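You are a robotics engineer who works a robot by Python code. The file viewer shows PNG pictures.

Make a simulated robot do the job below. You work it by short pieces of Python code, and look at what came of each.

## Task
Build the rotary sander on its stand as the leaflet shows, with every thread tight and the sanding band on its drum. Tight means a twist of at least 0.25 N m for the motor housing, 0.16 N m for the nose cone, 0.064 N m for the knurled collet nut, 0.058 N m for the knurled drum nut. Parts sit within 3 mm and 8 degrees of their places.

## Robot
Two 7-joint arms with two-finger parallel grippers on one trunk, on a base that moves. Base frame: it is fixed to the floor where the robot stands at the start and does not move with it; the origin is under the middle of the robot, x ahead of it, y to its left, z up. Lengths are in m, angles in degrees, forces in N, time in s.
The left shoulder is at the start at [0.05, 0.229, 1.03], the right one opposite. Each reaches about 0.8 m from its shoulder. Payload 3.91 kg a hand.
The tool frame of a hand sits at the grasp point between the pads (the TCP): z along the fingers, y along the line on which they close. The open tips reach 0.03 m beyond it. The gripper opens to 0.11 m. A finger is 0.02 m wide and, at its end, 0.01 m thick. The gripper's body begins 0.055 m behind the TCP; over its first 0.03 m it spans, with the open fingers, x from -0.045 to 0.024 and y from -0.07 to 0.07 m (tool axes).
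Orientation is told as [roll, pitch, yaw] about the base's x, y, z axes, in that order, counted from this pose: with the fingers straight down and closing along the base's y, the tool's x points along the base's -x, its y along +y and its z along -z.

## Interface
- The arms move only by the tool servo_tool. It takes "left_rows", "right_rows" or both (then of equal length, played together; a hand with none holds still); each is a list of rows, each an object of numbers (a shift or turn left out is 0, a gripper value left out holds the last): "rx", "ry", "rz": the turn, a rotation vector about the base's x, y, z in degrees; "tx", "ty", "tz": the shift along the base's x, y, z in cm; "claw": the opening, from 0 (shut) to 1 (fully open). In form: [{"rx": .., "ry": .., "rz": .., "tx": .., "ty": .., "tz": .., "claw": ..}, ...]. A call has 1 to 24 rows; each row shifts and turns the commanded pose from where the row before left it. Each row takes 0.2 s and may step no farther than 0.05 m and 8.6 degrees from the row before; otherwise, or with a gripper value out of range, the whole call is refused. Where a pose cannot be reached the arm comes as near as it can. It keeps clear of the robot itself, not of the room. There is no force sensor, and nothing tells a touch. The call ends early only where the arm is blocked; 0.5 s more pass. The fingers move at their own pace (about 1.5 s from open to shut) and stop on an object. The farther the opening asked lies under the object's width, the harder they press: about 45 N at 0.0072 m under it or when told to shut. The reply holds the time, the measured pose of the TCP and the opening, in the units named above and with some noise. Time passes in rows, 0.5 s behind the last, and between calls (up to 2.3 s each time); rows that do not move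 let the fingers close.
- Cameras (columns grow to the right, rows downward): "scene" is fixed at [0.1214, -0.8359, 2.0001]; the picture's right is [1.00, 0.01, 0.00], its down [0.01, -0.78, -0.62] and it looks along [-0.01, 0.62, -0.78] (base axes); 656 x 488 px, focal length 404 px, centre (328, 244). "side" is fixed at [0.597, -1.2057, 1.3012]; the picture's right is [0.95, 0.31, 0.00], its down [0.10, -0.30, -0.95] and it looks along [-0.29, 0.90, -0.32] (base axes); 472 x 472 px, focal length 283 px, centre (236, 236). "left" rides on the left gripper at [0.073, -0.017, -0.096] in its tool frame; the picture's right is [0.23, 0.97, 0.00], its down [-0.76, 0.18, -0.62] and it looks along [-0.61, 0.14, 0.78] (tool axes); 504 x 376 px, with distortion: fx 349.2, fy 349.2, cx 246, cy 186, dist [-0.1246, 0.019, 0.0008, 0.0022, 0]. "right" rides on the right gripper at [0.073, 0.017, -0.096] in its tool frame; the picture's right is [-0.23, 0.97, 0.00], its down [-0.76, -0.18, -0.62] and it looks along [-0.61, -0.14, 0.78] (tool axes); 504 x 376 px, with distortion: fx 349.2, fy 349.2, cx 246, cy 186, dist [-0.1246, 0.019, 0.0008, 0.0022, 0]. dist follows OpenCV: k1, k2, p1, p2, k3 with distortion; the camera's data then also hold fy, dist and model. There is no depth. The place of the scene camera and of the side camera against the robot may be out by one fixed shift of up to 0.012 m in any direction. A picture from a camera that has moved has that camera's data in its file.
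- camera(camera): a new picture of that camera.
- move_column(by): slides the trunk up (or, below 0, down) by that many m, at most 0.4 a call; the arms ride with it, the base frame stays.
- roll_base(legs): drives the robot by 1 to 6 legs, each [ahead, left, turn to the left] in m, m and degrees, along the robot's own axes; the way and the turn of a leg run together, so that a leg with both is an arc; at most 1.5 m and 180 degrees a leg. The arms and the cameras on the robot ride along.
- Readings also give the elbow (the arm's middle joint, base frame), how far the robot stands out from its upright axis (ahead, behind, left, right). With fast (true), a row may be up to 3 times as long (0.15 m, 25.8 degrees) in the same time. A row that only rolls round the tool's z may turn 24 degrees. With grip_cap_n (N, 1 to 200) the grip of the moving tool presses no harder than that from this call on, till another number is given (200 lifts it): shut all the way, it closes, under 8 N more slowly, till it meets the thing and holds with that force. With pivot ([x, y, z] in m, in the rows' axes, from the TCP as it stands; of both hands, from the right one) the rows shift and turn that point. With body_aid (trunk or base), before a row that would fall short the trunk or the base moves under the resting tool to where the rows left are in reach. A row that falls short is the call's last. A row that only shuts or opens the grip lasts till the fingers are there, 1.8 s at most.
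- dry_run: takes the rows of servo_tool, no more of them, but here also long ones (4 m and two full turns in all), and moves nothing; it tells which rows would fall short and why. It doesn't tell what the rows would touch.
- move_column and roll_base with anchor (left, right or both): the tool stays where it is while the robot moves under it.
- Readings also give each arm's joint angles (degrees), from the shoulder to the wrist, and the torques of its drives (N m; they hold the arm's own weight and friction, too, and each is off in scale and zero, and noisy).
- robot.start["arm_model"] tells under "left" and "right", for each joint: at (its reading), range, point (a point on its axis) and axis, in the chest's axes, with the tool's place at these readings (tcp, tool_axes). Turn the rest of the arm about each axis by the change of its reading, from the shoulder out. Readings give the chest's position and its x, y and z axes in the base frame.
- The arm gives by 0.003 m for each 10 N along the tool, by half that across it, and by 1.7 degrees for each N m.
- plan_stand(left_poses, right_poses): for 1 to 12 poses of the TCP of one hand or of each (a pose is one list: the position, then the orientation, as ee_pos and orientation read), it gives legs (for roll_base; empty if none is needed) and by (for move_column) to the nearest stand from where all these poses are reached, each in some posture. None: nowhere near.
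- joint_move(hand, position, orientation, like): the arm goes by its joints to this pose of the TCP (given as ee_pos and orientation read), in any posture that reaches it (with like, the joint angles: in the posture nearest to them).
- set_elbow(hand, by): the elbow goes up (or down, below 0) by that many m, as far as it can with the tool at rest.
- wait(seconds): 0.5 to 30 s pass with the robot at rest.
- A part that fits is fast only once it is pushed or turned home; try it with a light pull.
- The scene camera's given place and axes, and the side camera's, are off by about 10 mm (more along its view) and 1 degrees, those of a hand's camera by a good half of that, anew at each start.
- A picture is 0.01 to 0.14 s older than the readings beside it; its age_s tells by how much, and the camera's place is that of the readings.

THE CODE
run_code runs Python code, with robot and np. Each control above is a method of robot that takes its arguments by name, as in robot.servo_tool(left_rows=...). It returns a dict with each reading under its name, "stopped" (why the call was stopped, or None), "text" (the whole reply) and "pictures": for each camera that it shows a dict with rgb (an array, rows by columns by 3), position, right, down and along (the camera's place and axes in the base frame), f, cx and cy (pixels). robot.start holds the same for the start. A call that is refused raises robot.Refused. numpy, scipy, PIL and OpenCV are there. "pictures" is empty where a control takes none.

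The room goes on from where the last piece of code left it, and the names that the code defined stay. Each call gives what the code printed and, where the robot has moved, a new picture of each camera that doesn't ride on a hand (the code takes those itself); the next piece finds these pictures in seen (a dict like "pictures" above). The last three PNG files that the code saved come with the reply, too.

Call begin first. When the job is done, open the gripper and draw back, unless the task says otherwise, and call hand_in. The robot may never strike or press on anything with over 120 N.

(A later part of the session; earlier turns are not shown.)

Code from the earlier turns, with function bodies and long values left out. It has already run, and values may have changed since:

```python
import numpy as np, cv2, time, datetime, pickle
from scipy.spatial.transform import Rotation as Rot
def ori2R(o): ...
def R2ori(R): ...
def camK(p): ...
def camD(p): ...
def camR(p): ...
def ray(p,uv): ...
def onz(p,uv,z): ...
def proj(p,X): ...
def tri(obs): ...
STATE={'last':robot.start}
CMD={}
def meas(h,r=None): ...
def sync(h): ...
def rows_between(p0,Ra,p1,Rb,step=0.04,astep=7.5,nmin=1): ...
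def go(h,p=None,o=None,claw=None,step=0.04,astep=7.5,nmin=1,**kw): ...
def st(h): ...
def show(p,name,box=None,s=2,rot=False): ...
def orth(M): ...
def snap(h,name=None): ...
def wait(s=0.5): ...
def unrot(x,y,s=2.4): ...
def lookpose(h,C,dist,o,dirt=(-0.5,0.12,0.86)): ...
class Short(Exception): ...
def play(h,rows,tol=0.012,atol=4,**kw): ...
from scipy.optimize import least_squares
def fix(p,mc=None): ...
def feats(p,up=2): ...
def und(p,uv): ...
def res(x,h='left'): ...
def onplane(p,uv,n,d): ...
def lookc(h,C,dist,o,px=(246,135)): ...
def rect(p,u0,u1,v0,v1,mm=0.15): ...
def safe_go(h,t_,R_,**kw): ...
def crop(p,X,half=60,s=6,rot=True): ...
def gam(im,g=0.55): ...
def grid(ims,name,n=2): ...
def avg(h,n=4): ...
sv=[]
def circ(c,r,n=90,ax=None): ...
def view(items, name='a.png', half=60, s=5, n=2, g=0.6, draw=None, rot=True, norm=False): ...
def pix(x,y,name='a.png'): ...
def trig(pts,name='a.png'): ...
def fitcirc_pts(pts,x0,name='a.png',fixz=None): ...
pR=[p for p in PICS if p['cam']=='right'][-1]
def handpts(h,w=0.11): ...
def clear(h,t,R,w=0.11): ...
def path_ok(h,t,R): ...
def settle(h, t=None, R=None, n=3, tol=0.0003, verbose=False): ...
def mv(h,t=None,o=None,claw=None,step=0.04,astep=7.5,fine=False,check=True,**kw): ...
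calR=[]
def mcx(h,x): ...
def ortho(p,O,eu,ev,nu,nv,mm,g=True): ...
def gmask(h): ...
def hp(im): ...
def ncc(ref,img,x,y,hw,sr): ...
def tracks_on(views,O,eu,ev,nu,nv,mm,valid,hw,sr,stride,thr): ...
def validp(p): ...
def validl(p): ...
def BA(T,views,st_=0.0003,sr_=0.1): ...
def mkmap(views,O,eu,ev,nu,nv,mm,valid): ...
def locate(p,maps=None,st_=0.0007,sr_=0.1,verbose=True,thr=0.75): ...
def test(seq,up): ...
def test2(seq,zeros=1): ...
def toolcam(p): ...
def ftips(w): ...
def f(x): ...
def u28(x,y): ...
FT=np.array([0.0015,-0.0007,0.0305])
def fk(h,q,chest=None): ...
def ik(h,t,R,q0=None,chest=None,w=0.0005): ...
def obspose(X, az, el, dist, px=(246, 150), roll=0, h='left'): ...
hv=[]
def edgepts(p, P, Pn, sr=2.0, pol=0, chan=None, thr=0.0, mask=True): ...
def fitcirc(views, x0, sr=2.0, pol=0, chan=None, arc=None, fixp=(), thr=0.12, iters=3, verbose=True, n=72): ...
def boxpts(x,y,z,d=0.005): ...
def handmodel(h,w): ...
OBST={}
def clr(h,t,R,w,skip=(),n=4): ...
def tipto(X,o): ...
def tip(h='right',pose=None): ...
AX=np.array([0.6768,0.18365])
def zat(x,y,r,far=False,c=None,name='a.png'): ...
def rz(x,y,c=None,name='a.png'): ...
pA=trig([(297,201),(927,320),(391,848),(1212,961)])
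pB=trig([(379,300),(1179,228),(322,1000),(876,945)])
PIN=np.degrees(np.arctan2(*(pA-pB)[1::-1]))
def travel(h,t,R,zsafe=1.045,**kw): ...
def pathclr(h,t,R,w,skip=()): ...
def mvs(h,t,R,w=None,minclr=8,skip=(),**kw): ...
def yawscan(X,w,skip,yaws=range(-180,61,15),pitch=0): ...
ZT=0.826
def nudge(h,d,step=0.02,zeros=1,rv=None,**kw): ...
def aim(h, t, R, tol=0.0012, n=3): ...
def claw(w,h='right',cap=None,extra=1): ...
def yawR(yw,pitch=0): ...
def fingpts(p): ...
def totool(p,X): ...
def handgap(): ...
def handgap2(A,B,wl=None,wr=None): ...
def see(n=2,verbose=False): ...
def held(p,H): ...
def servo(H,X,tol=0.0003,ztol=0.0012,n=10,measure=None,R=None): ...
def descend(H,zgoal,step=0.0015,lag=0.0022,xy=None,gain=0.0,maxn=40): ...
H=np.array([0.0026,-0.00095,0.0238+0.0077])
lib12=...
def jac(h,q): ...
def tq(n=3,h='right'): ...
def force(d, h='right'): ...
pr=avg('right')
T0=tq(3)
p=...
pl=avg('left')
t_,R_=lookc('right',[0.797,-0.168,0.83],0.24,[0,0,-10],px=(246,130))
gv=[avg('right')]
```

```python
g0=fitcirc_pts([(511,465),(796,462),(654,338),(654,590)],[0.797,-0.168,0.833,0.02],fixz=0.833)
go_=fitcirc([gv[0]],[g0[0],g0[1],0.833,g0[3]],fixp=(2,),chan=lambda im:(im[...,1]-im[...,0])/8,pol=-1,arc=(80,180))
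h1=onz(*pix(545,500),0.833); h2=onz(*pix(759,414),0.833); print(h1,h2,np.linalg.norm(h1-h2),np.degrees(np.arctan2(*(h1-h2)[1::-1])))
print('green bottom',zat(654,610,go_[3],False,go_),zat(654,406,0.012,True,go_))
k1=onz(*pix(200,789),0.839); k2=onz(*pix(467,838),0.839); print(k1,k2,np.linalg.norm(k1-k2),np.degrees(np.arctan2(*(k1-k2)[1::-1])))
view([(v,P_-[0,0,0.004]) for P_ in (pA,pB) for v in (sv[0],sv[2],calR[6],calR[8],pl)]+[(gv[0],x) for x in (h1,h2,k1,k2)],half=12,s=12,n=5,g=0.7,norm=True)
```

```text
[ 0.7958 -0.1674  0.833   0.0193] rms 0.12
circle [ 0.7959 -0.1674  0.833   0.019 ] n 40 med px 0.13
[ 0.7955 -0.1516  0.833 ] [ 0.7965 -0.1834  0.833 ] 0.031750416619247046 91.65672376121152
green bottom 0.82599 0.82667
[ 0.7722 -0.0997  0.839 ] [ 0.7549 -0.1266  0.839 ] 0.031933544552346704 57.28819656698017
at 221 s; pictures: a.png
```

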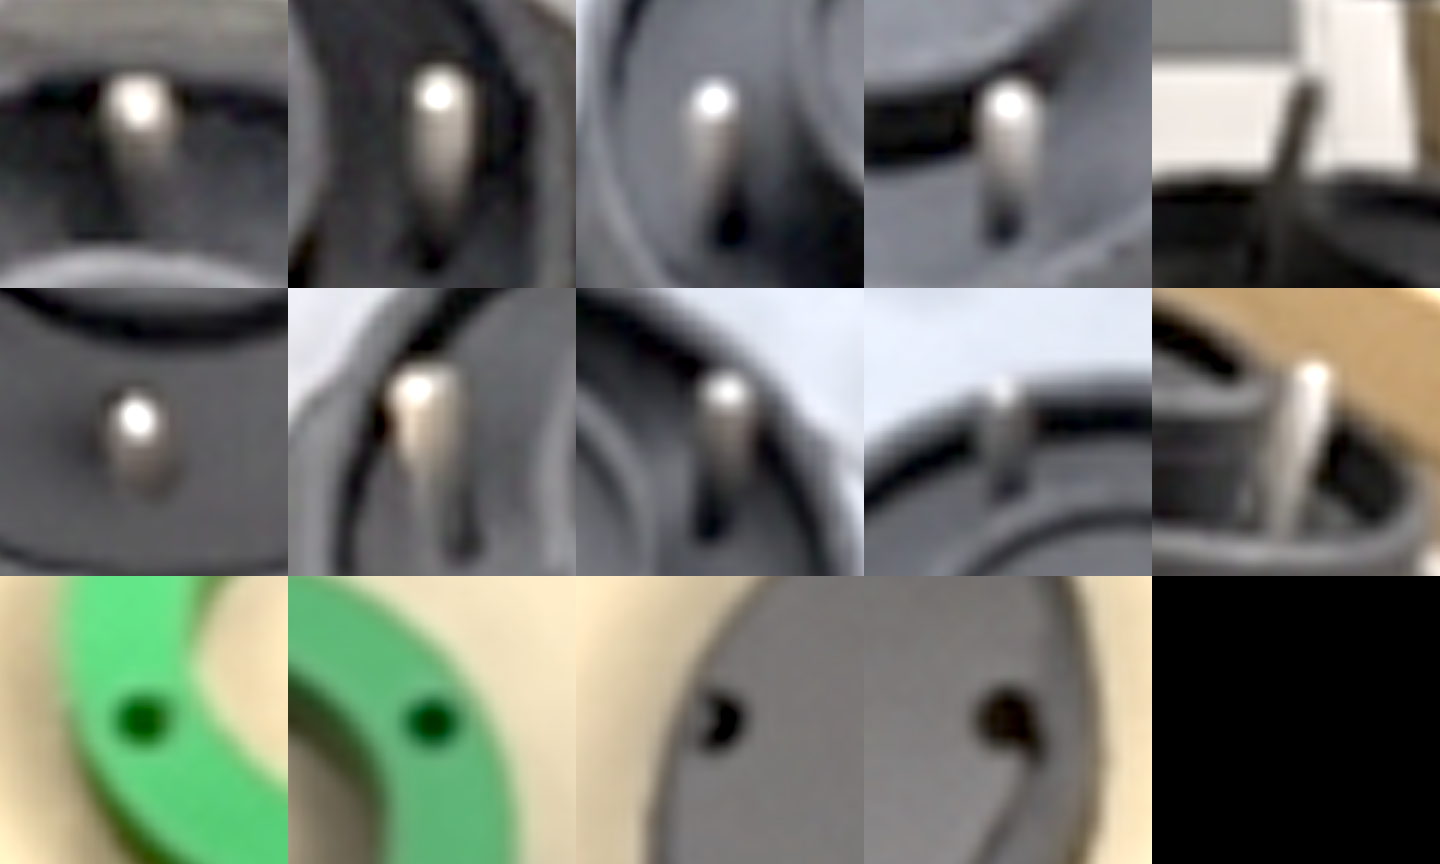

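```python
_gm0={}
def gmask2(p):
    h=p['cam']; m=np.full((376,504),255,np.uint8)
    cv2.fillPoly(m,[np.array([(0,250),(504,316),(504,376),(0,376)] if h=='left' else [(0,282),(504,205),(504,376),(0,376)],np.int32)],0)
    q=toolcam(p); w=p['w']
    for s_ in(-1,1):
        B=boxpts((-0.011,0.011),(w/2-0.001,w/2+0.017),(-0.04,0.031),0.01)*[1,s_,1]+[FT[0],FT[1],0]
        cv2.fillConvexPoly(m,cv2.convexHull(proj(q,B).astype(np.int32)),0)
    for (c,r_,z0,z1) in HELD.get(h,[]):
        B=np.vstack([circ([c[0],c[1],z],r_,24) for z in(z0,z1)]); cv2.fillConvexPoly(m,cv2.convexHull(proj(q,B).astype(np.int32)),0)
    for (r_,z0,z1) in BUILT:
        B=np.vstack([circ([*AX,z],r_,24) for z in(z0,z1)]); q2=fix(p); 
        if (((B-q2['position'])@camR(q2))[:,2]>0.03).all():
            Y=(B-q2['position'])@camR(q2); n_=Y[:,:2]/Y[:,2:]
            if np.abs(n_).max()<1.3: cv2.fillConvexPoly(m,cv2.convexHull(proj(q2,B).astype(np.int32)),0)
    return cv2.erode(m,np.ones((3,3),np.uint8))
HELD={}; BUILT=[(0.033,0.8333,0.8433),(0.026,0.849,0.857),(0.022,0.85,0.868)]
def ortho(p,O,eu,ev,nu,nv,mm,g=True):
    U,V=np.meshgrid(np.arange(nu)*mm/1000,np.arange(nv)*mm/1000)
    X=O+U.reshape(-1,1)*eu+V.reshape(-1,1)*ev
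    q=fix(p); Y=(X-q['position'])@camR(q)
    xn=Y[:,0]/Y[:,2]; yn=Y[:,1]/Y[:,2]; r2=xn*xn+yn*yn; k1,k2,p1,p2,_=camD(q); rad=1+k1*r2+k2*r2*r2
    u=q['f']*(xn*rad+2*p1*xn*yn+p2*(r2+2*xn*xn))+q['cx']; v=q['f']*(yn*rad+p1*(r2+2*yn*yn)+2*p2*xn*yn)+q['cy']
    bad=(Y[:,2]<0.02)|(r2>1.2); u[bad]=-100
    u=u.reshape(U.shape).astype(np.float32); v=v.reshape(U.shape).astype(np.float32)
    im=cv2.remap(p['rgb'],u,v,cv2.INTER_CUBIC); m=cv2.remap(gmask2(p),u,v,cv2.INTER_NEAREST)
    # fill masked parts with the local mean, so they leave no false edges
    mf=(m>0).astype(np.float32); fill=cv2.GaussianBlur(im.astype(np.float32)*mf[...,None],(0,0),5)/(cv2.GaussianBlur(mf,(0,0),5)[...,None]+1e-4)
    im=np.where(m[...,None]>0,im,np.clip(fill,0,255).astype(np.uint8))
    return im,m
locate(pr); locate(pl); locate(hv[1])
view([(v,X) for X in ([0.833,-0.084,0.89],[0.872,-0.243,0.91]) for v in (pR,hv[1])],half=70,s=5,g=0.8)
```

```text
loc [41, 5] corr mm [ 0.55 -0.1  -0.46] deg [-0.03 -0.13  0.01] med px 0.27 -> [0.6767 0.1868 0.9107]
 loc [106, 35] corr mm [ 1.47 -0.98  0.08] deg [ 0.04 -0.02  0.06] med px 0.14 -> [0.6082 0.2572 0.9038]
 loc [1, 128] corr mm [ 0.48 -0.11 -1.16] deg [ 0.08 -0.16  0.15] med px 0.08 -> [0.5192 0.3096 1.142 ]
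at 221 s; pictures: a.png
```

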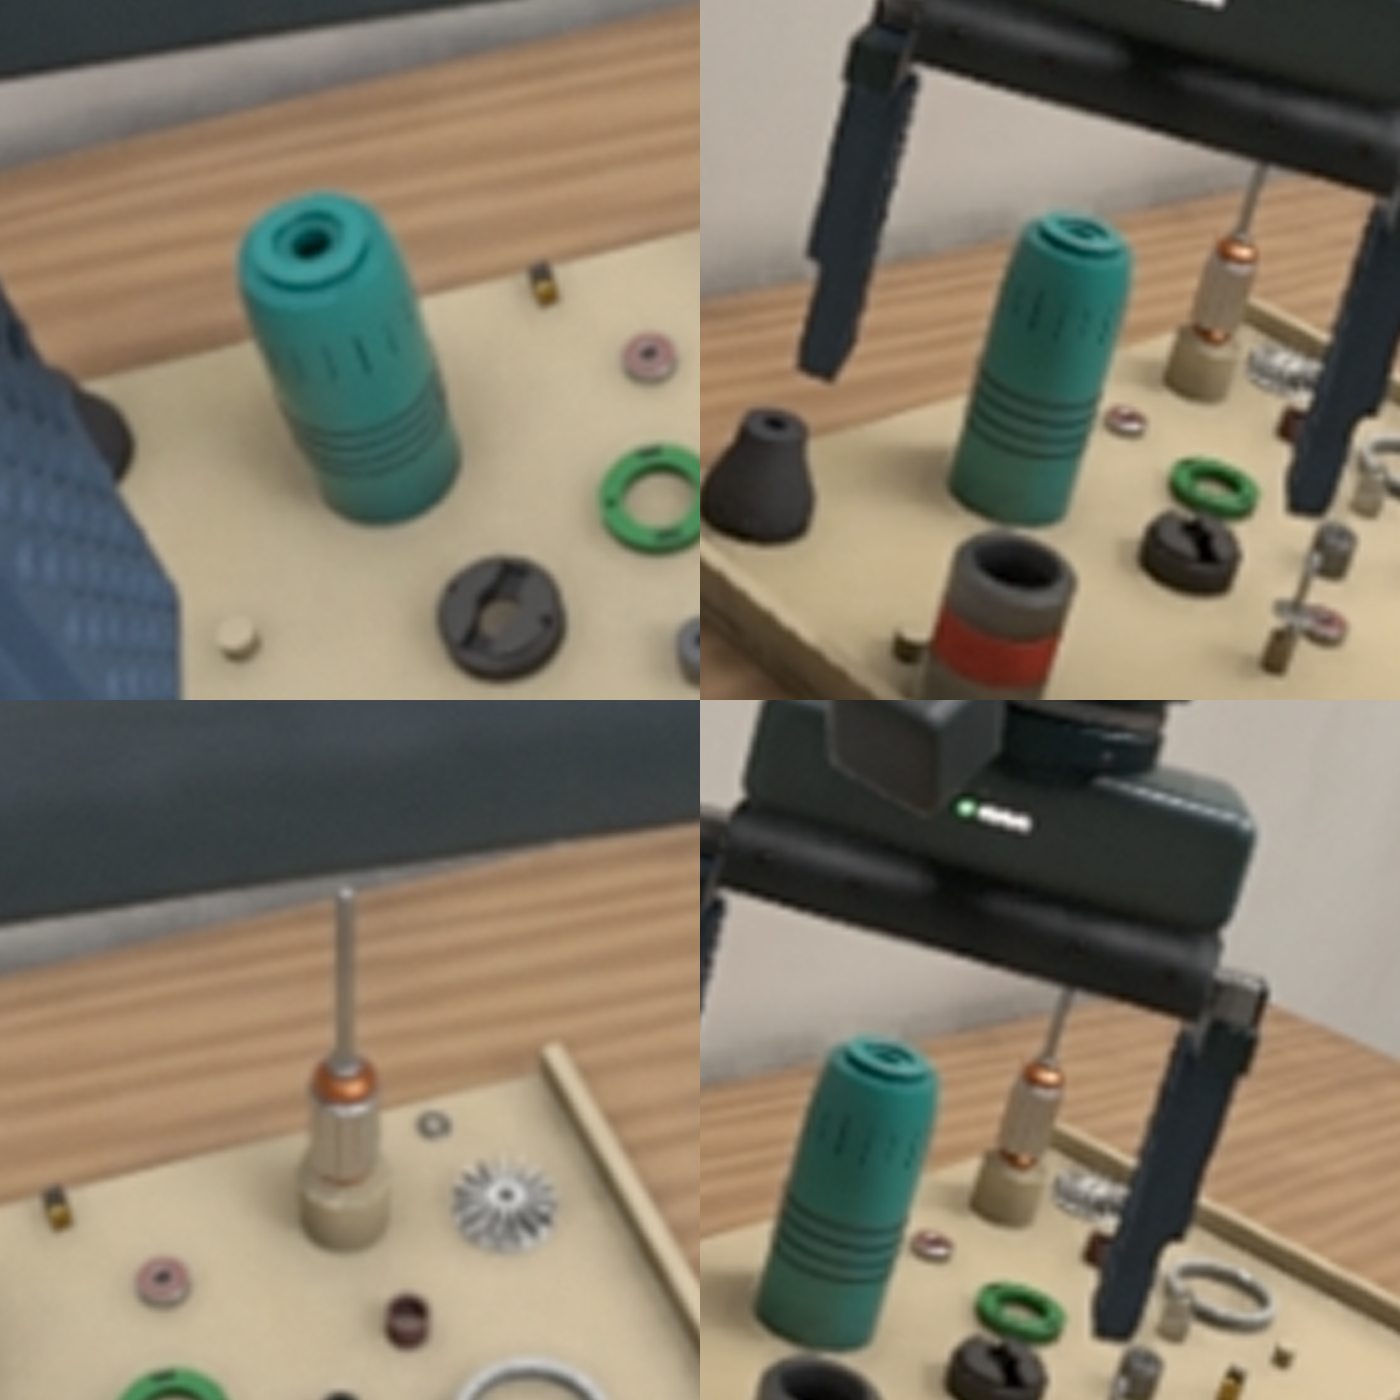

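```python
ht=trig([(306,235),(1080,228)]); print(rz(326,480,ht),rz(461,455,ht),rz(950,475,ht),rz(1071,500,ht))
hb=fitcirc_pts([(330,495),(380,523),(440,503),(460,465),(949,490),(985,519),(1040,524),(1067,507)],[ht[0],ht[1],ZT,0.025],fixz=ZT)
at=trig([(345,1068),(1241,240)]); print('shaft top',zat(345,890,0.0005,c=at),rz(310,1130,at),rz(380,1130,at),'socket',rz(300,1200,at),zat(345,1215,0.017,c=at))
OBST['housing']=(ht[0],ht[1],0.0255,ht[2]); OBST['arm']=(at[0],at[1],0.017,at[2]); OBST['shaft']=(at[0],at[1],0.0035,1.0)
OBST['green']=(go_[0],go_[1],0.019,0.833); kc=(k1+k2)/2; OBST['holder']=(kc[0],kc[1],0.0195,0.84)
yawscan([go_[0],go_[1],0.8297],0.047,['green'],range(-170,-125,5))
for yw in (-232,-52):
    t,R=tipto([*AX,0.865],yawR(yw)); print(yw,handgap2(meas('left'),(t,R),wr=0.04),clr('right',t,R,0.04))
```

```text
[ 0.8341 -0.0829  0.9408] res mm [0.51 0.51]
(-20.16, 0.8313) (23.77, 0.81949) (-22.66, 0.82842) (25.28, 0.83193)
[ 0.835  -0.0845  0.826   0.0235] rms 0.66
[ 0.8698 -0.2412  0.9038] res mm [0.32 0.32]
shaft top 0.97783 (-11.65, 0.87518) (11.46, 0.87524) socket (-15.62, 0.83928) 0.85124
-170 [(4.8, 'body', 'housing'), (7.8, 'fing', 'holder'), (10.2, 'fing', 'drum')] ik 0.0 [ 79.  30. -87.  49. -95.  82.   9.]
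-165 [(7.6, 'fing', 'holder'), (9.0, 'body', 'housing'), (11.2, 'fing', 'drum')] ik 0.0 [ 79.  30. -87.  49. -95.  82.   4.]
-160 [(8.0, 'fing', 'holder'), (13.0, 'fing', 'drum'), (14.0, 'body', 'housing')] ik 0.0 [ 79.  30. -87.  49. -95.  82.  -1.]
-155 [(8.8, 'fing', 'holder'), (15.2, 'fing', 'drum'), (19.3, 'body', 'housing')] ik 0.0 [ 79.  30. -87.  49. -95.  82.  -6.]
-150 [(9.1, 'fing', 'holder'), (17.8, 'fing', 'drum'), (22.3, 'body', 'arm')] ik 0.0 [ 79.  30. -87.  49. -95.  82. -11.]
-145 [(9.0, 'fing', 'holder'), (20.0, 'cam', 'housing'), (20.6, 'fing', 'drum')] ik 0.0 [ 79.  30. -87.  49. -95.  82. -16.]
-140 [(8.3, 'fing', 'holder'), (13.1, 'cam', 'housing'), (22.0, 'fing', 'bearA')] ik 0.0 [ 79.  30. -87.  49. -95.  82. -21.]
-135 [(6.6, 'cam', 'housing'), (7.7, 'fing', 'holder'), (19.5, 'fing', 'bearA')] ik 0.0 [ 79.  30. -87.  49. -95.  82. -26.]
-130 [(4.4, 'cam', 'housing'), (7.6, 'fing', 'holder'), (17.3, 'fing', 'bearA')] ik 0.0 [ 79.  30. -87.  48. -95.  82. -31.]
-232 60.2 [(66.8, 'fing', 'leaflet'), (78.5, 'body', 'leaflet'), (101.4, 'cam', 'stator'), (101.8, 'cam', 'leaflet')]
-52 5.5 [(66.8, 'fing', 'leaflet'), (76.1, 'body', 'leaflet'), (120.4, 'body', 'stator'), (129.9, 'fing', 'stator')]
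at 221 s; pictures: none, as the robot has not moved
```

```python
lib13=r'''
YAW={'v':-10.0,'p':0.0}
def curyaw():
    R=meas('right')[1]; y=R[:,1]; a=np.degrees(np.arctan2(-y[0],y[1]))
    return YAW['v']+((a-YAW['v']+180)%360-180)
def seg(t,yw,pitch=0,roll=0,minclr=8,skip=(),w=None,chk=True,**kw):
    # straight move of the TCP with an unwrapped turn
    p0=CMD['right'][0].copy(); y0=curyaw(); n=max(1,int(np.ceil(abs(yw-y0)/100))); t=np.array(t,float); p_=YAW['p']
    for i in range(1,n+1):
        R=yawR(y0+(yw-y0)*i/n,p_+(pitch-p_)*i/n); tt=p0+(t-p0)*i/n
        if chk: mvs('right',tt,R,w=w,minclr=minclr,skip=skip,**kw)
        else: mv('right',tt,R,**kw)
        YAW['v']=y0+(yw-y0)*i/n; YAW['p']=p_+(pitch-p_)*i/n
def fly(X,yw,pitch=0,zsafe=1.04,minclr=8,skip=(),w=None,via=None):
    t,R=tipto(X,yawR(yw,pitch)); p0=CMD['right'][0].copy(); z=max(zsafe,t[2])
    if z>p0[2]+0.002: mv('right',[p0[0],p0[1],z])
    if via is not None: seg([via[0],via[1],z],via[2],pitch)
    seg([t[0],t[1],z],yw,pitch)
    if w is not None: claw(w)
    if z>t[2]+0.001: seg(t,yw,pitch,minclr=minclr,skip=skip)
    aim('right',t,R); st('right')
'''
open('lib13.py','w').write(lib13); exec(lib13)
fly([go_[0],go_[1],0.856],-150,zsafe=1.03,w=0.047)
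GC=lambda im:(im[...,1]-im[...,0])/8
p=avg('right'); c=fitcirc([p],go_,pol=-1,chan=GC,fixp=(2,),sr=5,arc=(80,180)); print('tip',tip(pose=p['tcp']))
view([(p,c[:3]+[0,0,0.008])],half=110,s=4,g=0.9,draw=[circ(c[:3],c[3],40),fingpts(p)])
```

```text
right t 231.2 pos [ 0.7956 -0.1703  0.8867] ori [-0.1, 0.0, -150.0] w 0.0467 err mm [0. 0. 0.] deg [0.1 0.  0. ] q [81.2, 30.6, -86.4, 49.5, -95.0, 84.6, -11.2]
circle [ 0.7956 -0.1664  0.833   0.0193] n 40 med px 0.12
tip [ 0.7953 -0.17    0.8568]
at 231 s; pictures: scene, side, a.png
```

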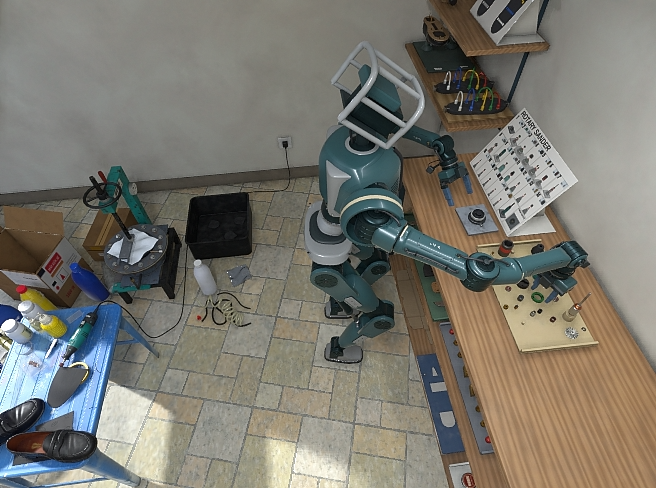

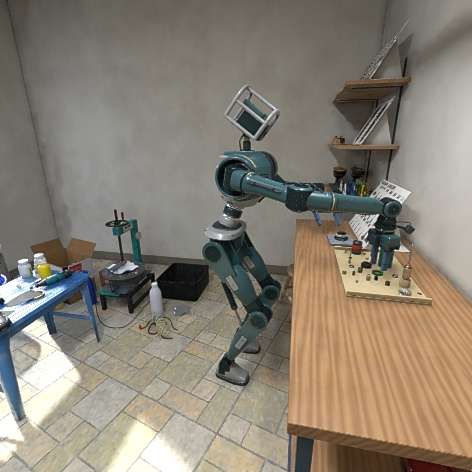

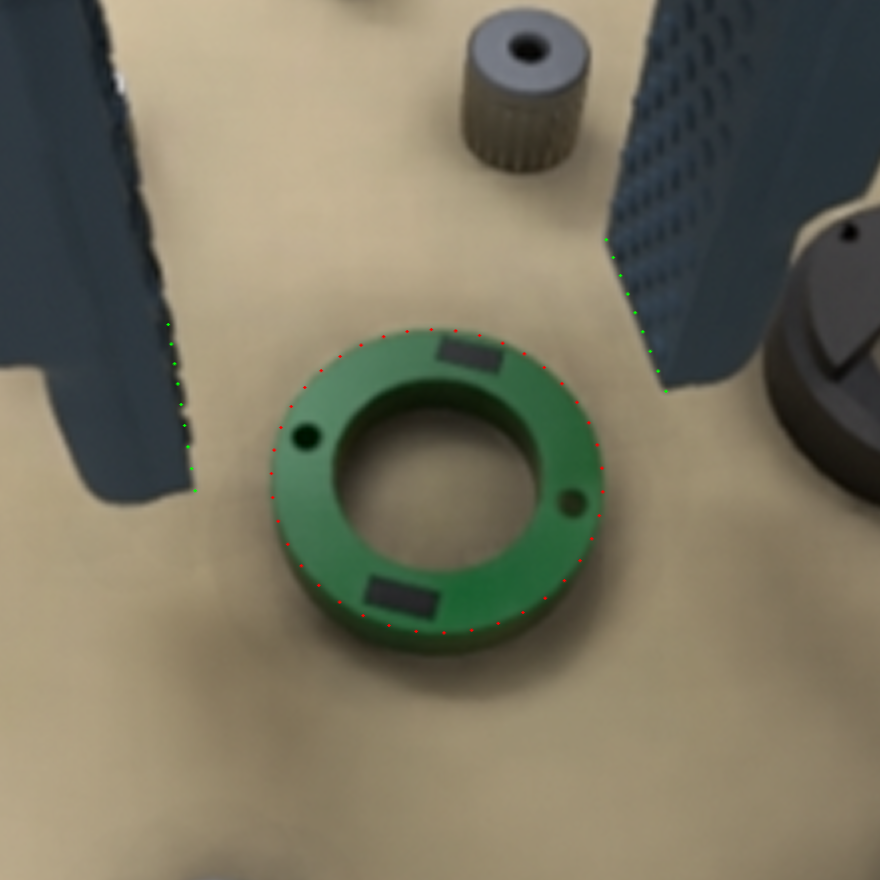

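```python
def grab(c,ztip,cap=20,lift=0.02,p=None,mid=None):
    e=np.array([c[0],c[1],ztip])-tip(pose=p['tcp']) if p is not None else np.array([c[0],c[1],ztip])-tip()
    nudge('right',[e[0],e[1],e[2]+0.006],step=0.01)
    e=np.array([c[0],c[1],ztip])-tip(); nudge('right',[e[0]*0.6,e[1]*0.6,e[2]],step=0.003)
    p0=avg('right',2); print('tip',tip(pose=p0['tcp'])); return p0
p0=grab(c,0.8294,p=p); c0=fitcirc([p0],c,pol=-1,chan=GC,fixp=(3,),sr=5,arc=(80,180)); print('ring in tool',totool(p0,c0[:3])-FT)
view([(p0,c0[:3])],half=70,s=4,g=0.9,draw=[circ(c0[:3],c0[3],40),fingpts(p0)])
```

```text
tip [ 0.7969 -0.1654  0.8316]
circle [ 0.796  -0.1654  0.8338  0.0193] n 40 med px 0.12
ring in tool [-0.0007 -0.0005 -0.0022]
at 233 s; pictures: scene, side, a.png
```

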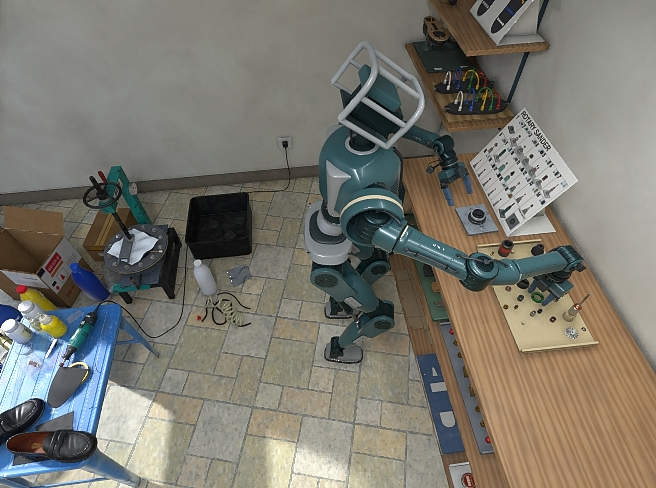

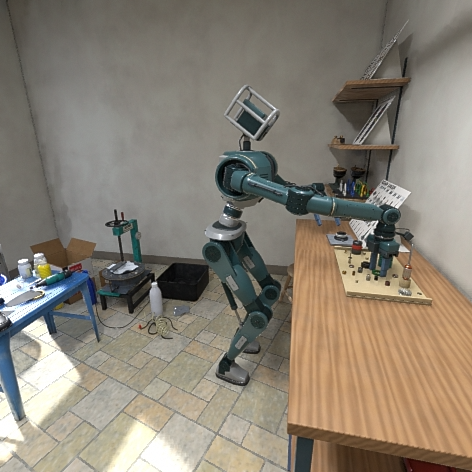

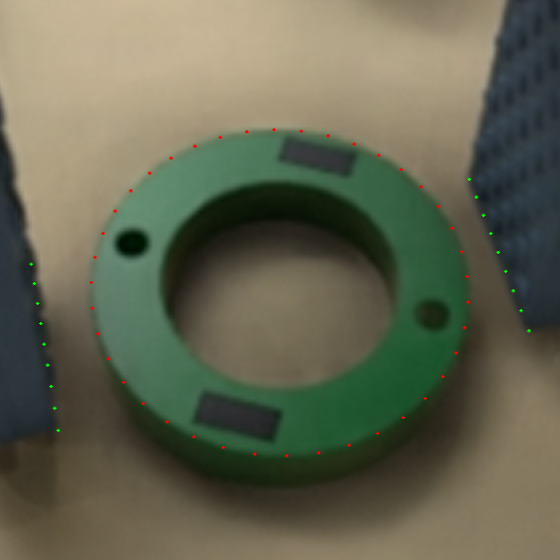

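```python
nudge('right',[-0.0003,0,-0.0017]); p0=avg('right',2); c0=fitcirc([p0],c0,pol=-1,chan=GC,fixp=(3,),sr=5,arc=(80,180)); print(tip(pose=p0['tcp']),'ring in tool',totool(p0,c0[:3])-FT)
print(claw(0,cap=20,extra=2)); nudge('right',[0,0,0.025],step=0.01); p2=avg('right')
del OBST['green']
c1=fitcirc([p2],[*held(p2,totool(p0,c0[:3])),c0[3]],pol=-1,chan=GC,fixp=(3,),sr=3,arc=(80,180)); H=totool(p2,c1[:3]); print(H-FT)
view([(p2,c1[:3])],half=60,s=7,g=0.8,draw=[circ(c1[:3],c1[3],40),fingpts(p2)])
```

```text
circle [ 0.7971 -0.1658  0.8322  0.0193] n 40 med px 0.12
[ 0.7977 -0.166   0.8279] ring in tool [-0.0004 -0.0005 -0.0042]
0.0371
circle [ 0.7968 -0.1655  0.8589  0.0193] n 40 med px 0.13
[-0.0008 -0.0003 -0.0042]
at 236 s; pictures: scene, side, a.png
```

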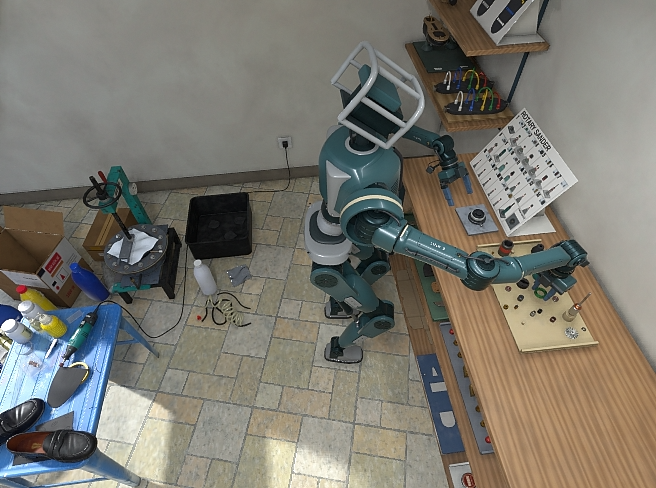

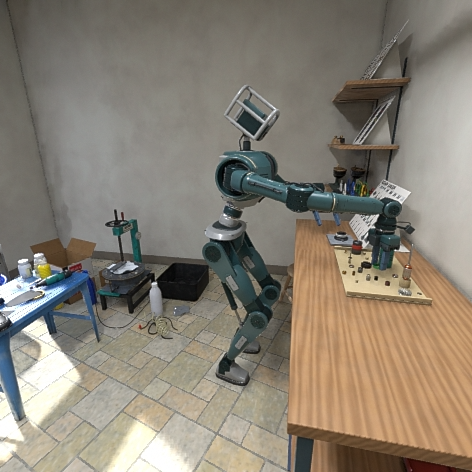

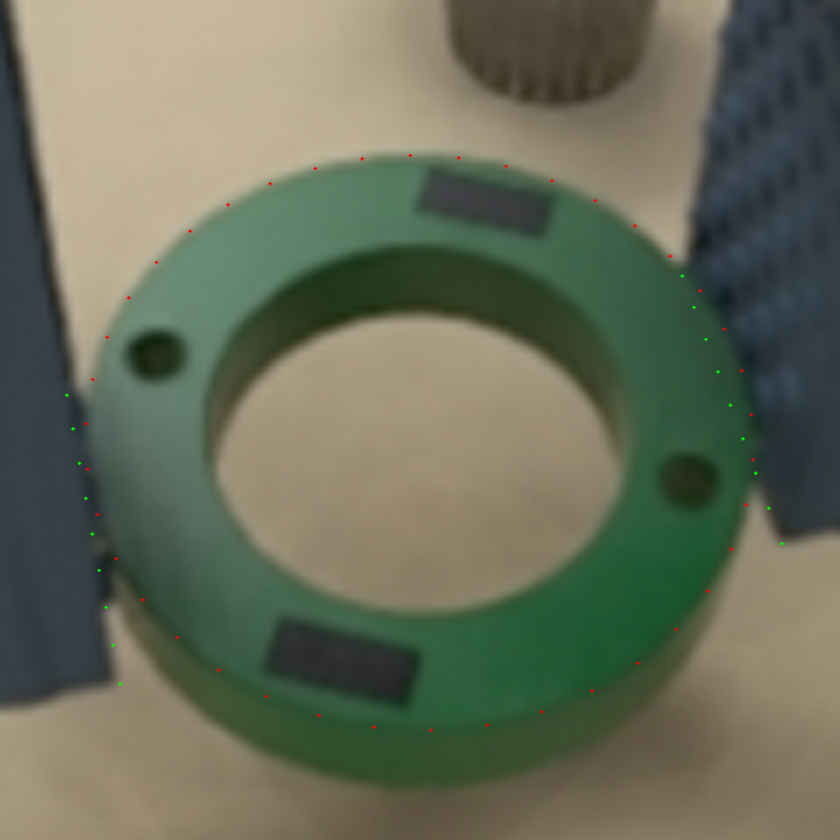

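```python
def ontool(x,y,z,name='a.png'):
    q,uv=pix(x,y,name); return onz(toolcam(q),uv,z)
for z in (H[2]-0.001,H[2],H[2]+0.001):
    a=ontool(156,355,z); b=ontool(689,482,z); print(z,(a+b)/2-FT,np.linalg.norm(a-b),np.linalg.norm(ontool(126,352,z)-ontool(187,358,z)))
holeuv=[pix(156,355)[1],pix(689,482)[1]]
a=ontool(156,355,H[2]); b=ontool(689,482,H[2]); v=yawR(0)@(a-b); ang0=np.degrees(np.arctan2(v[1],v[0]))
ywp=PIN-ang0; ywp=ywp-180*round((ywp+232)/180); print(ang0,ywp)
HELD['right']=[(H,0.020,H[2],H[2]+0.007)]
fly([*AX,0.885],ywp,zsafe=1.04); print(handgap())
pl=avg('left'); locate(pl); pr=avg('right'); locate(pr); b=held(pr,H)
view([(pl,b-[0,0,0.01]),(pr,b-[0,0,0.01])],half=70,s=5,g=0.7,draw=[circ(b,0.019,40),circ(b-[0,0,0.007],0.019,40),np.array([pA,pB]),circ([*AX,0.8675],0.0117,30)])
```

```text
0.025308343168559472 [-0.0004 -0.     -0.0052] 0.03175877989142606 0.0036201729998977133
0.026308343168559473 [-0.0009 -0.0002 -0.0042] 0.0320211424942823 0.0036500796277433105
0.027308343168559474 [-0.0015 -0.0004 -0.0032] 0.03228350509713855 0.0036799862555889013
61.42427225691044 -231.71193137044025
right t 243.7 pos [0.6744 0.1855 0.9148] ori [-0.3, 0.0, 128.4] w 0.0371 err mm [0. 0. 0.] deg [ 0.2 -0.2  0.1] q [84.1, -0.4, -89.5, 67.2, -95.8, 88.0, 119.2]
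58.7
 loc [100, 36] corr mm [ 1.39 -0.97  0.23] deg [0.06 0.02 0.03] med px 0.13 -> [0.6082 0.2573 0.9039]
 loc [27, 27] corr mm [-1.51  0.44 -0.26] deg [-0.02 -0.1  -0.  ] med px 0.18 -> [0.6738 0.1845 0.9152]
at 244 s; pictures: scene, side, a.png
```

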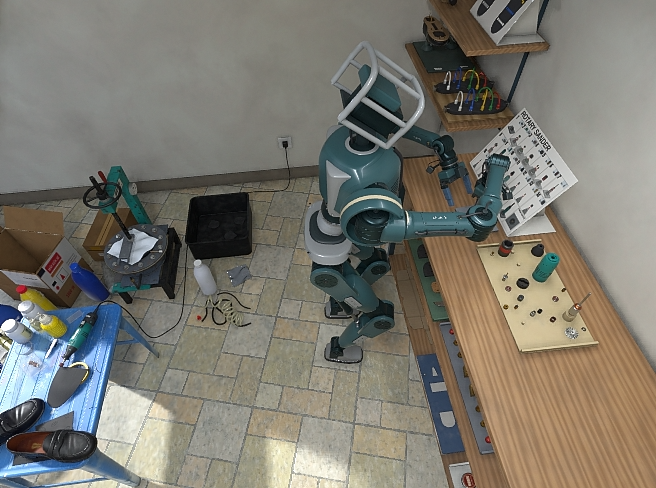

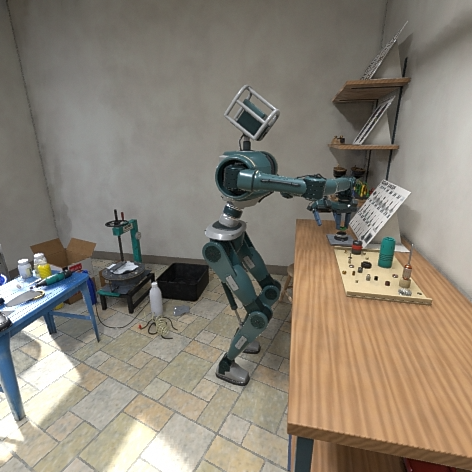

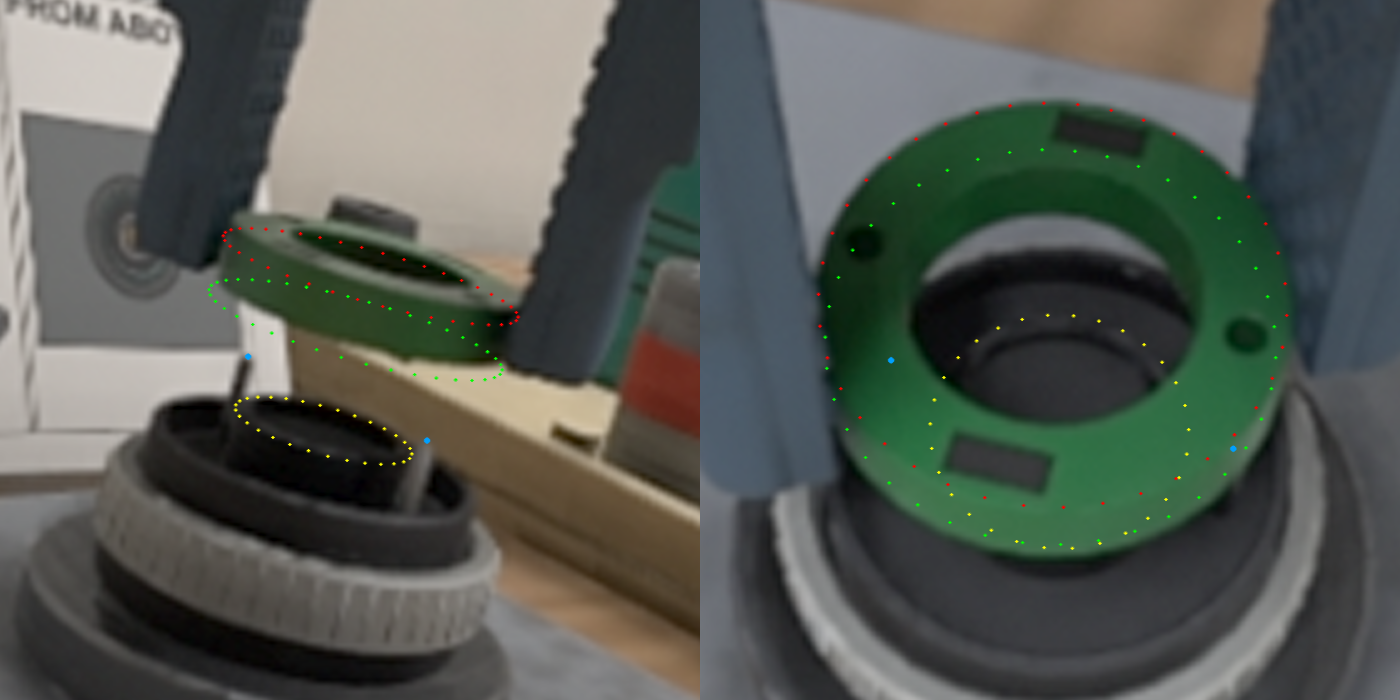

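```python
def lum(im): return np.sqrt(im.mean(2)+2)
def fitrev(terms,x0,sr=2.5,iters=4,tilt=False,thr=0.1,verbose=True,R0_=None):
    # terms: (pic, kind, dz or (z0,z1), r, arc, pol[,chan]); kind 'c' circle, 's' both side silhouettes
    x=np.r_[np.array(x0,float)[:3],0,0]; n=72
    def pts(x,t,dr=0):
        Rr=Rot.from_rotvec([x[3],x[4],0]).as_matrix()
        if t[1]=='c': return x[:3]+circ([0,0,t[2]],t[3]+dr,n)@Rr.T
        c=Rr.T@(fix(t[0])['position']-x[:3]); a0=np.arctan2(c[1],c[0]); da=np.arccos(t[3]/np.hypot(c[0],c[1])); a=a0+t[4]*da
        return x[:3]+np.c_[np.full(12,(t[3]+dr)*np.cos(a)),np.full(12,(t[3]+dr)*np.sin(a)),np.linspace(*t[2],12)]@Rr.T
    for it in range(iters):
        obs=[]
        for t in terms:
            uv,N,E,ok=edgepts(t[0],pts(x,t),pts(x,t,0.0005),sr if it==0 else min(sr,1.25),t[5],t[6] if len(t)>6 else None,thr)
            if t[1]=='c':
                c=fix(t[0])['position']-x[:3]; a=np.abs((np.arange(n)*360/n-np.degrees(np.arctan2(c[1],c[0]))+180)%360-180); ok&=(a>=t[4][0])&(a<=t[4][1])
            obs.append((t,fix(t[0]),np.where(ok)[0],uv[ok],N[ok]))
        k=5 if tilt else 3
        def f(y,parts=False):
            z=x.copy(); z[:k]=y; e=[((proj(q,pts(z,t))[i]-uv)*N).sum(1) for t,q,i,uv,N in obs]
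            return e if parts else np.concatenate(e)
        s=least_squares(f,x[:k],loss='cauchy',f_scale=0.3,x_scale=np.array([1,1,1,50,50])[:k]*0.001); x[:k]=s.x
    if verbose: print('fit',x[:3].round(5),'tilt',np.degrees(x[3:]).round(1),[(len(e),round(float(np.median(e)),2)) if len(e) else None for e in f(x[:k],True)])
    return x
x=fitrev([(pl,'c',0,0.019,(100,180),0),(pl,'c',-0.007,0.019,(0,75),0),(pr,'c',0,0.019,(120,180),0),(pr,'c',0,0.0122,(0,180),0),(pr,'c',-0.007,0.0122,(120,180),0)],b+[0.0008,-0.001,0.0022],sr=3)
print(totool(pr,x[:3])-FT)
view([(pl,b-[0,0,0.0]),(pr,b-[0,0,0.0])],half=55,s=6.5,g=0.7,draw=[circ(x[:3],0.019,40),circ(x[:3]-[0,0,0.007],0.019,40),fingpts(pr),circ(x[:3],0.0122,30)])
```

```text
fit [0.6755 0.1835 0.8905] tilt [0. 0.] [(19, -0.62), (30, -0.0), (23, -0.25), (64, 0.38), (23, 0.25)]
[ 0.0003  0.0001 -0.0058]
at 244 s; pictures: a.png
```

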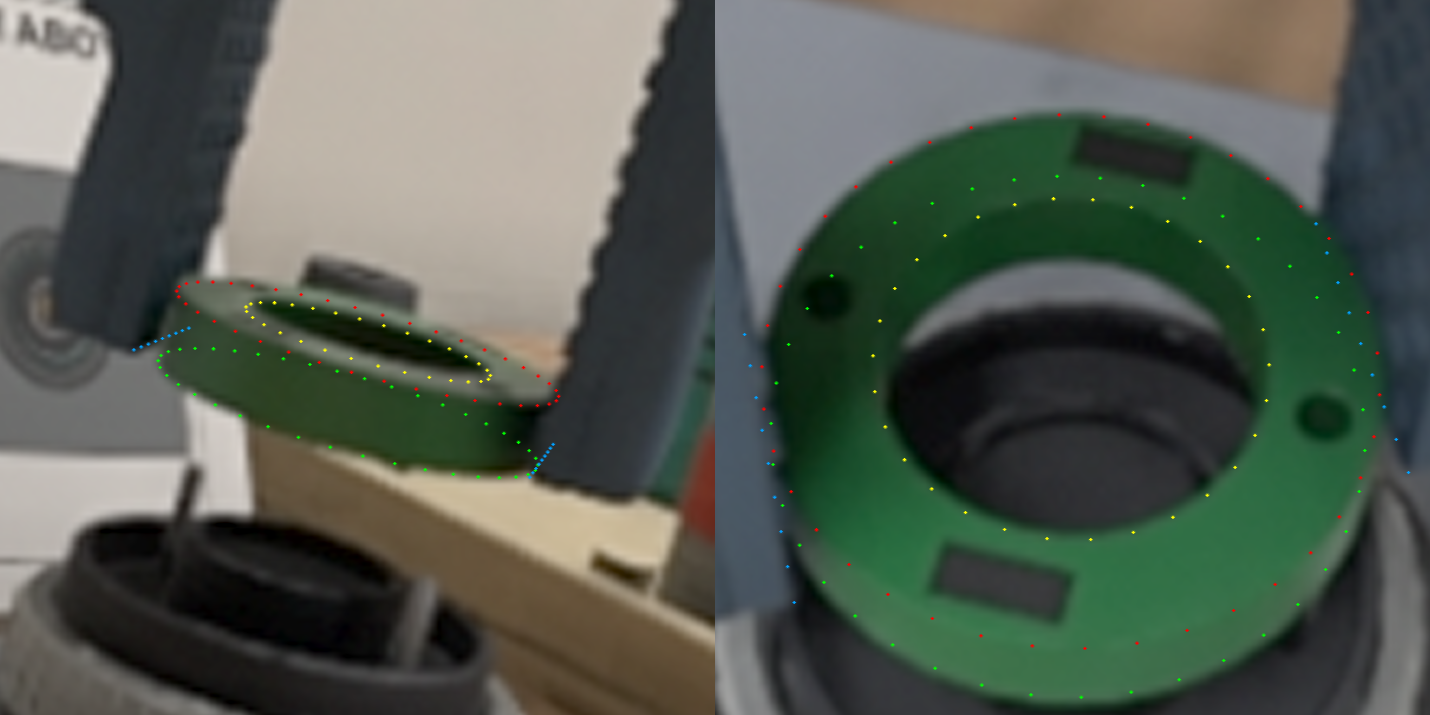

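```python
lib14=r'''
def descend(H,zgoal,step=0.0013,fmax=7,xy=None,gain=0.3,maxn=40,T0=None,n=2):
    xy=AX if xy is None else xy
    if T0 is None: T0=tq(4); STATE['T0']=T0
    p=see(); z0=held(p,H)[2]; c0=CMD['right'][0][2]; F=np.zeros(3)
    for i in range(maxn):
        cur=held(p,H); zc=z0+CMD['right'][0][2]-c0
        print('  at',((cur[:2]-xy)*1000).round(2),'z',cur[2].round(5),'lag',round((cur[2]-zc)*1000,1),'F',F.round(1),'w',p['w'])
        if cur[2]<=zgoal+0.0002: print('  reached'); break
        if F[2]<-fmax or cur[2]-zc>0.0025+fmax*0.0004: print('  blocked'); break
        e=(xy-cur[:2])*gain
        nudge('right',[e[0],e[1],-step]); F=force(tq(n)-T0); p=see()
    return p
def unload(T0=None,fz=2.0,n=6):
    T0=STATE['T0'] if T0 is None else T0
    for i in range(n):
        F=force(tq(3)-T0); print('  unload F',F.round(1))
        if F[2]>-fz-1.5: break
        nudge('right',[0,0,max(0.0012,(-F[2]-fz)*0.0003)])
def both(n=4):
    pl=avg('left',n); locate(pl); pr=avg('right',n); locate(pr); return pl,pr
'''
open('lib14.py','w').write(lib14); exec(lib14)
ZT=0.8268
hs=[onz(toolcam(pr),uv,FT[2]-0.006) for uv in holeuv]; H=(hs[0]+hs[1])/2+[0,0,0.0068]
R=yawR(ywp); p=servo(H,[*AX,0.8752],R=R)
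print([(held(p,h_)[:2]-P_[:2])*1000 for h_ in hs for P_ in(pA,pB)])
p=descend(H,0.8628)
pl,pr=both(); b=held(pr,H)
view([(pl,b),(pr,b)],half=60,s=5,g=0.7)
```

```text
err mm [ 1.37 -0.01 -8.69] [-0.17  0.28 -0.05]
  err mm [-0.42 -0.69 -0.21] [ 0.4  -0.25 -0.1 ]
  err mm [-0.35  0.55  1.2 ] [-0.11  0.3   0.44]
  err mm [ 0.23  0.37 -0.21] 
  err mm [ 0.43  0.49 -0.51] [-0.17 -0.25 -0.04]
  err mm [-0.41 -0.11  2.02] [ 0.31  0.34 -0.03]
  err mm [-0.42 -0.41  0.29] 
  err mm [ 0.55 -0.26 -0.92] [-0.3  -0.35 -0.02]
  err mm [0.04 0.07 0.59] 
[array([-30.9586,  -5.3298]), array([-0.0704, -0.0431]), array([0.1286, 0.0344]), array([31.0168,  5.321 ])]
  at [ 0.36 -0.51] z 0.87426 lag 0.0 F [0. 0. 0.] w 0.0371
  at [-0.6  -0.55] z 0.8732 lag 0.2 F [ 0.1 -0.1  0.2] w 0.0371
  at [ 0.34 -0.34] z 0.87225 lag 0.6 F [-0.2 -0.   0.5] w 0.0371
  at [0.24 0.03] z 0.87052 lag 0.2 F [-0.1 -0.5 -0. ] w 0.0371
  at [0.24 0.01] z 0.86945 lag 0.4 F [-0.1 -0.3  0.5] w 0.0371
  at [-0.03  0.12] z 0.86695 lag -0.8 F [ 0.2 -0.  -0.3] w 0.0371
  at [-0.15  0.17] z 0.86575 lag -0.7 F [ 0.2 -0.  -0.1] w 0.0371
  at [-0.06  0.14] z 0.86481 lag -0.4 F [-0.1 -0.   0.5] w 0.0371
  at [-0.53 -0.06] z 0.86406 lag 0.2 F [ 0.2 -2.3 -1.1] w 0.0371
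  at [-0.46 -0.1 ] z 0.86419 lag 1.6 F [-0.1 -2.6 -1.4] w 0.0371
  at [-0.55 -0.05] z 0.86404 lag 2.8 F [-0.1 -2.5 -4.7] w 0.0371
  at [-0.58 -0.09] z 0.86404 lag 4.1 F [ 1.6 -1.4 -6.4] w 0.0371
  at [-0.57 -0.1 ] z 0.86402 lag 5.4 F [ 2.  -1.2 -8.7] w 0.0371
  blocked
 loc [103, 36] corr mm [ 0.95  0.33 -0.72] deg [ 0.06 -0.01  0.04] med px 0.15 -> [0.6076 0.2574 0.9043]
 loc [34, 17] corr mm [-2.03  0.48  0.15] deg [-0.06 -0.47 -0.01] med px 0.21 -> [0.6746 0.1845 0.8953]
at 263 s; pictures: scene, side, a.png
```

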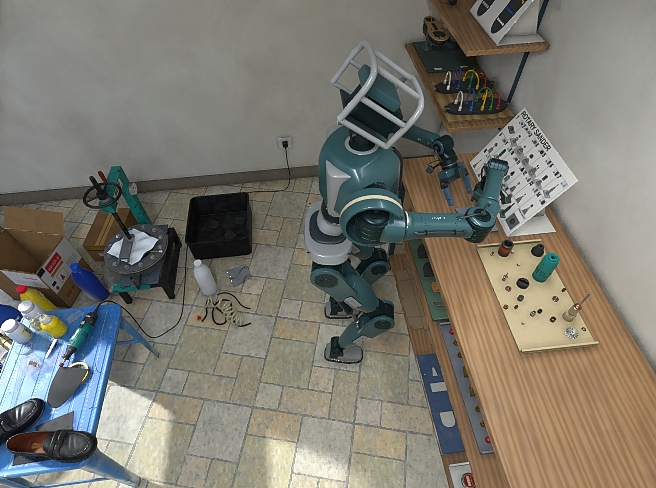

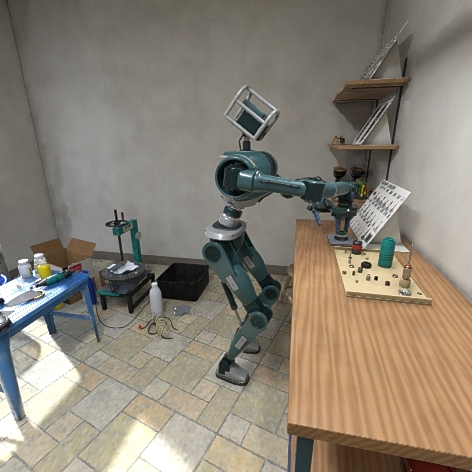

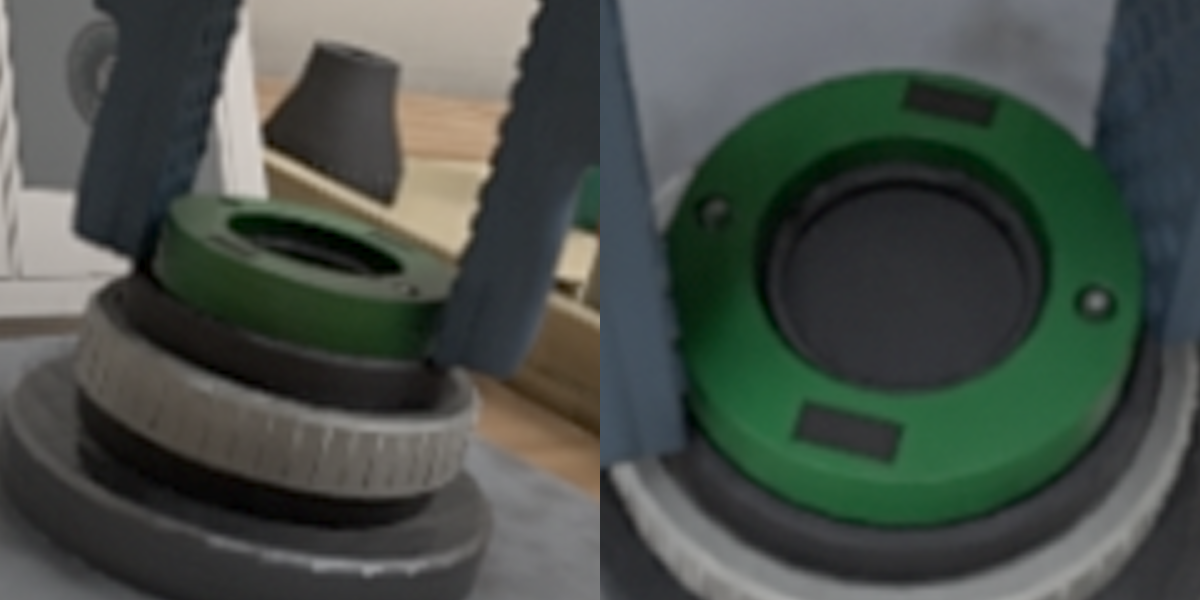

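```python
unload(); claw(0.047); HELD['right']=[]; nudge('right',[0,0,0.022],step=0.01)
pl,pr=both(); b=np.array([*AX,0.8673])
x=fitrev([(pl,'c',0,0.0189,(100,180),0),(pr,'c',0,0.0189,(120,180),0),(pr,'c',0,0.012,(0,180),0)],b,sr=4)
view([(pl,b),(pr,b)],half=60,s=5,g=0.7,draw=[circ(b,0.019,40)])
```

```text
unload F [ 1.9 -1.2 -8.4]
  unload F [ 1.7 -1.4 -6.2]
  unload F [ 1.5 -1.6 -4.4]
  unload F [ 0.7 -2.4 -0.1]
 loc [104, 33] corr mm [-0.18 -1.69 -0.7 ] deg [-0.07 -0.09 -0.01] med px 0.13 -> [0.6082 0.2572 0.9038]
 loc [46, 26] corr mm [-0.9  -0.16 -0.18] deg [-0.08 -0.05  0.01] med px 0.16 -> [0.6765 0.1849 0.9182]
fit [0.6768 0.1836 0.8673] tilt [0. 0.] [(22, 0.06), (5, -0.35), (68, -0.16)]
at 271 s; pictures: scene, side, a.png
```

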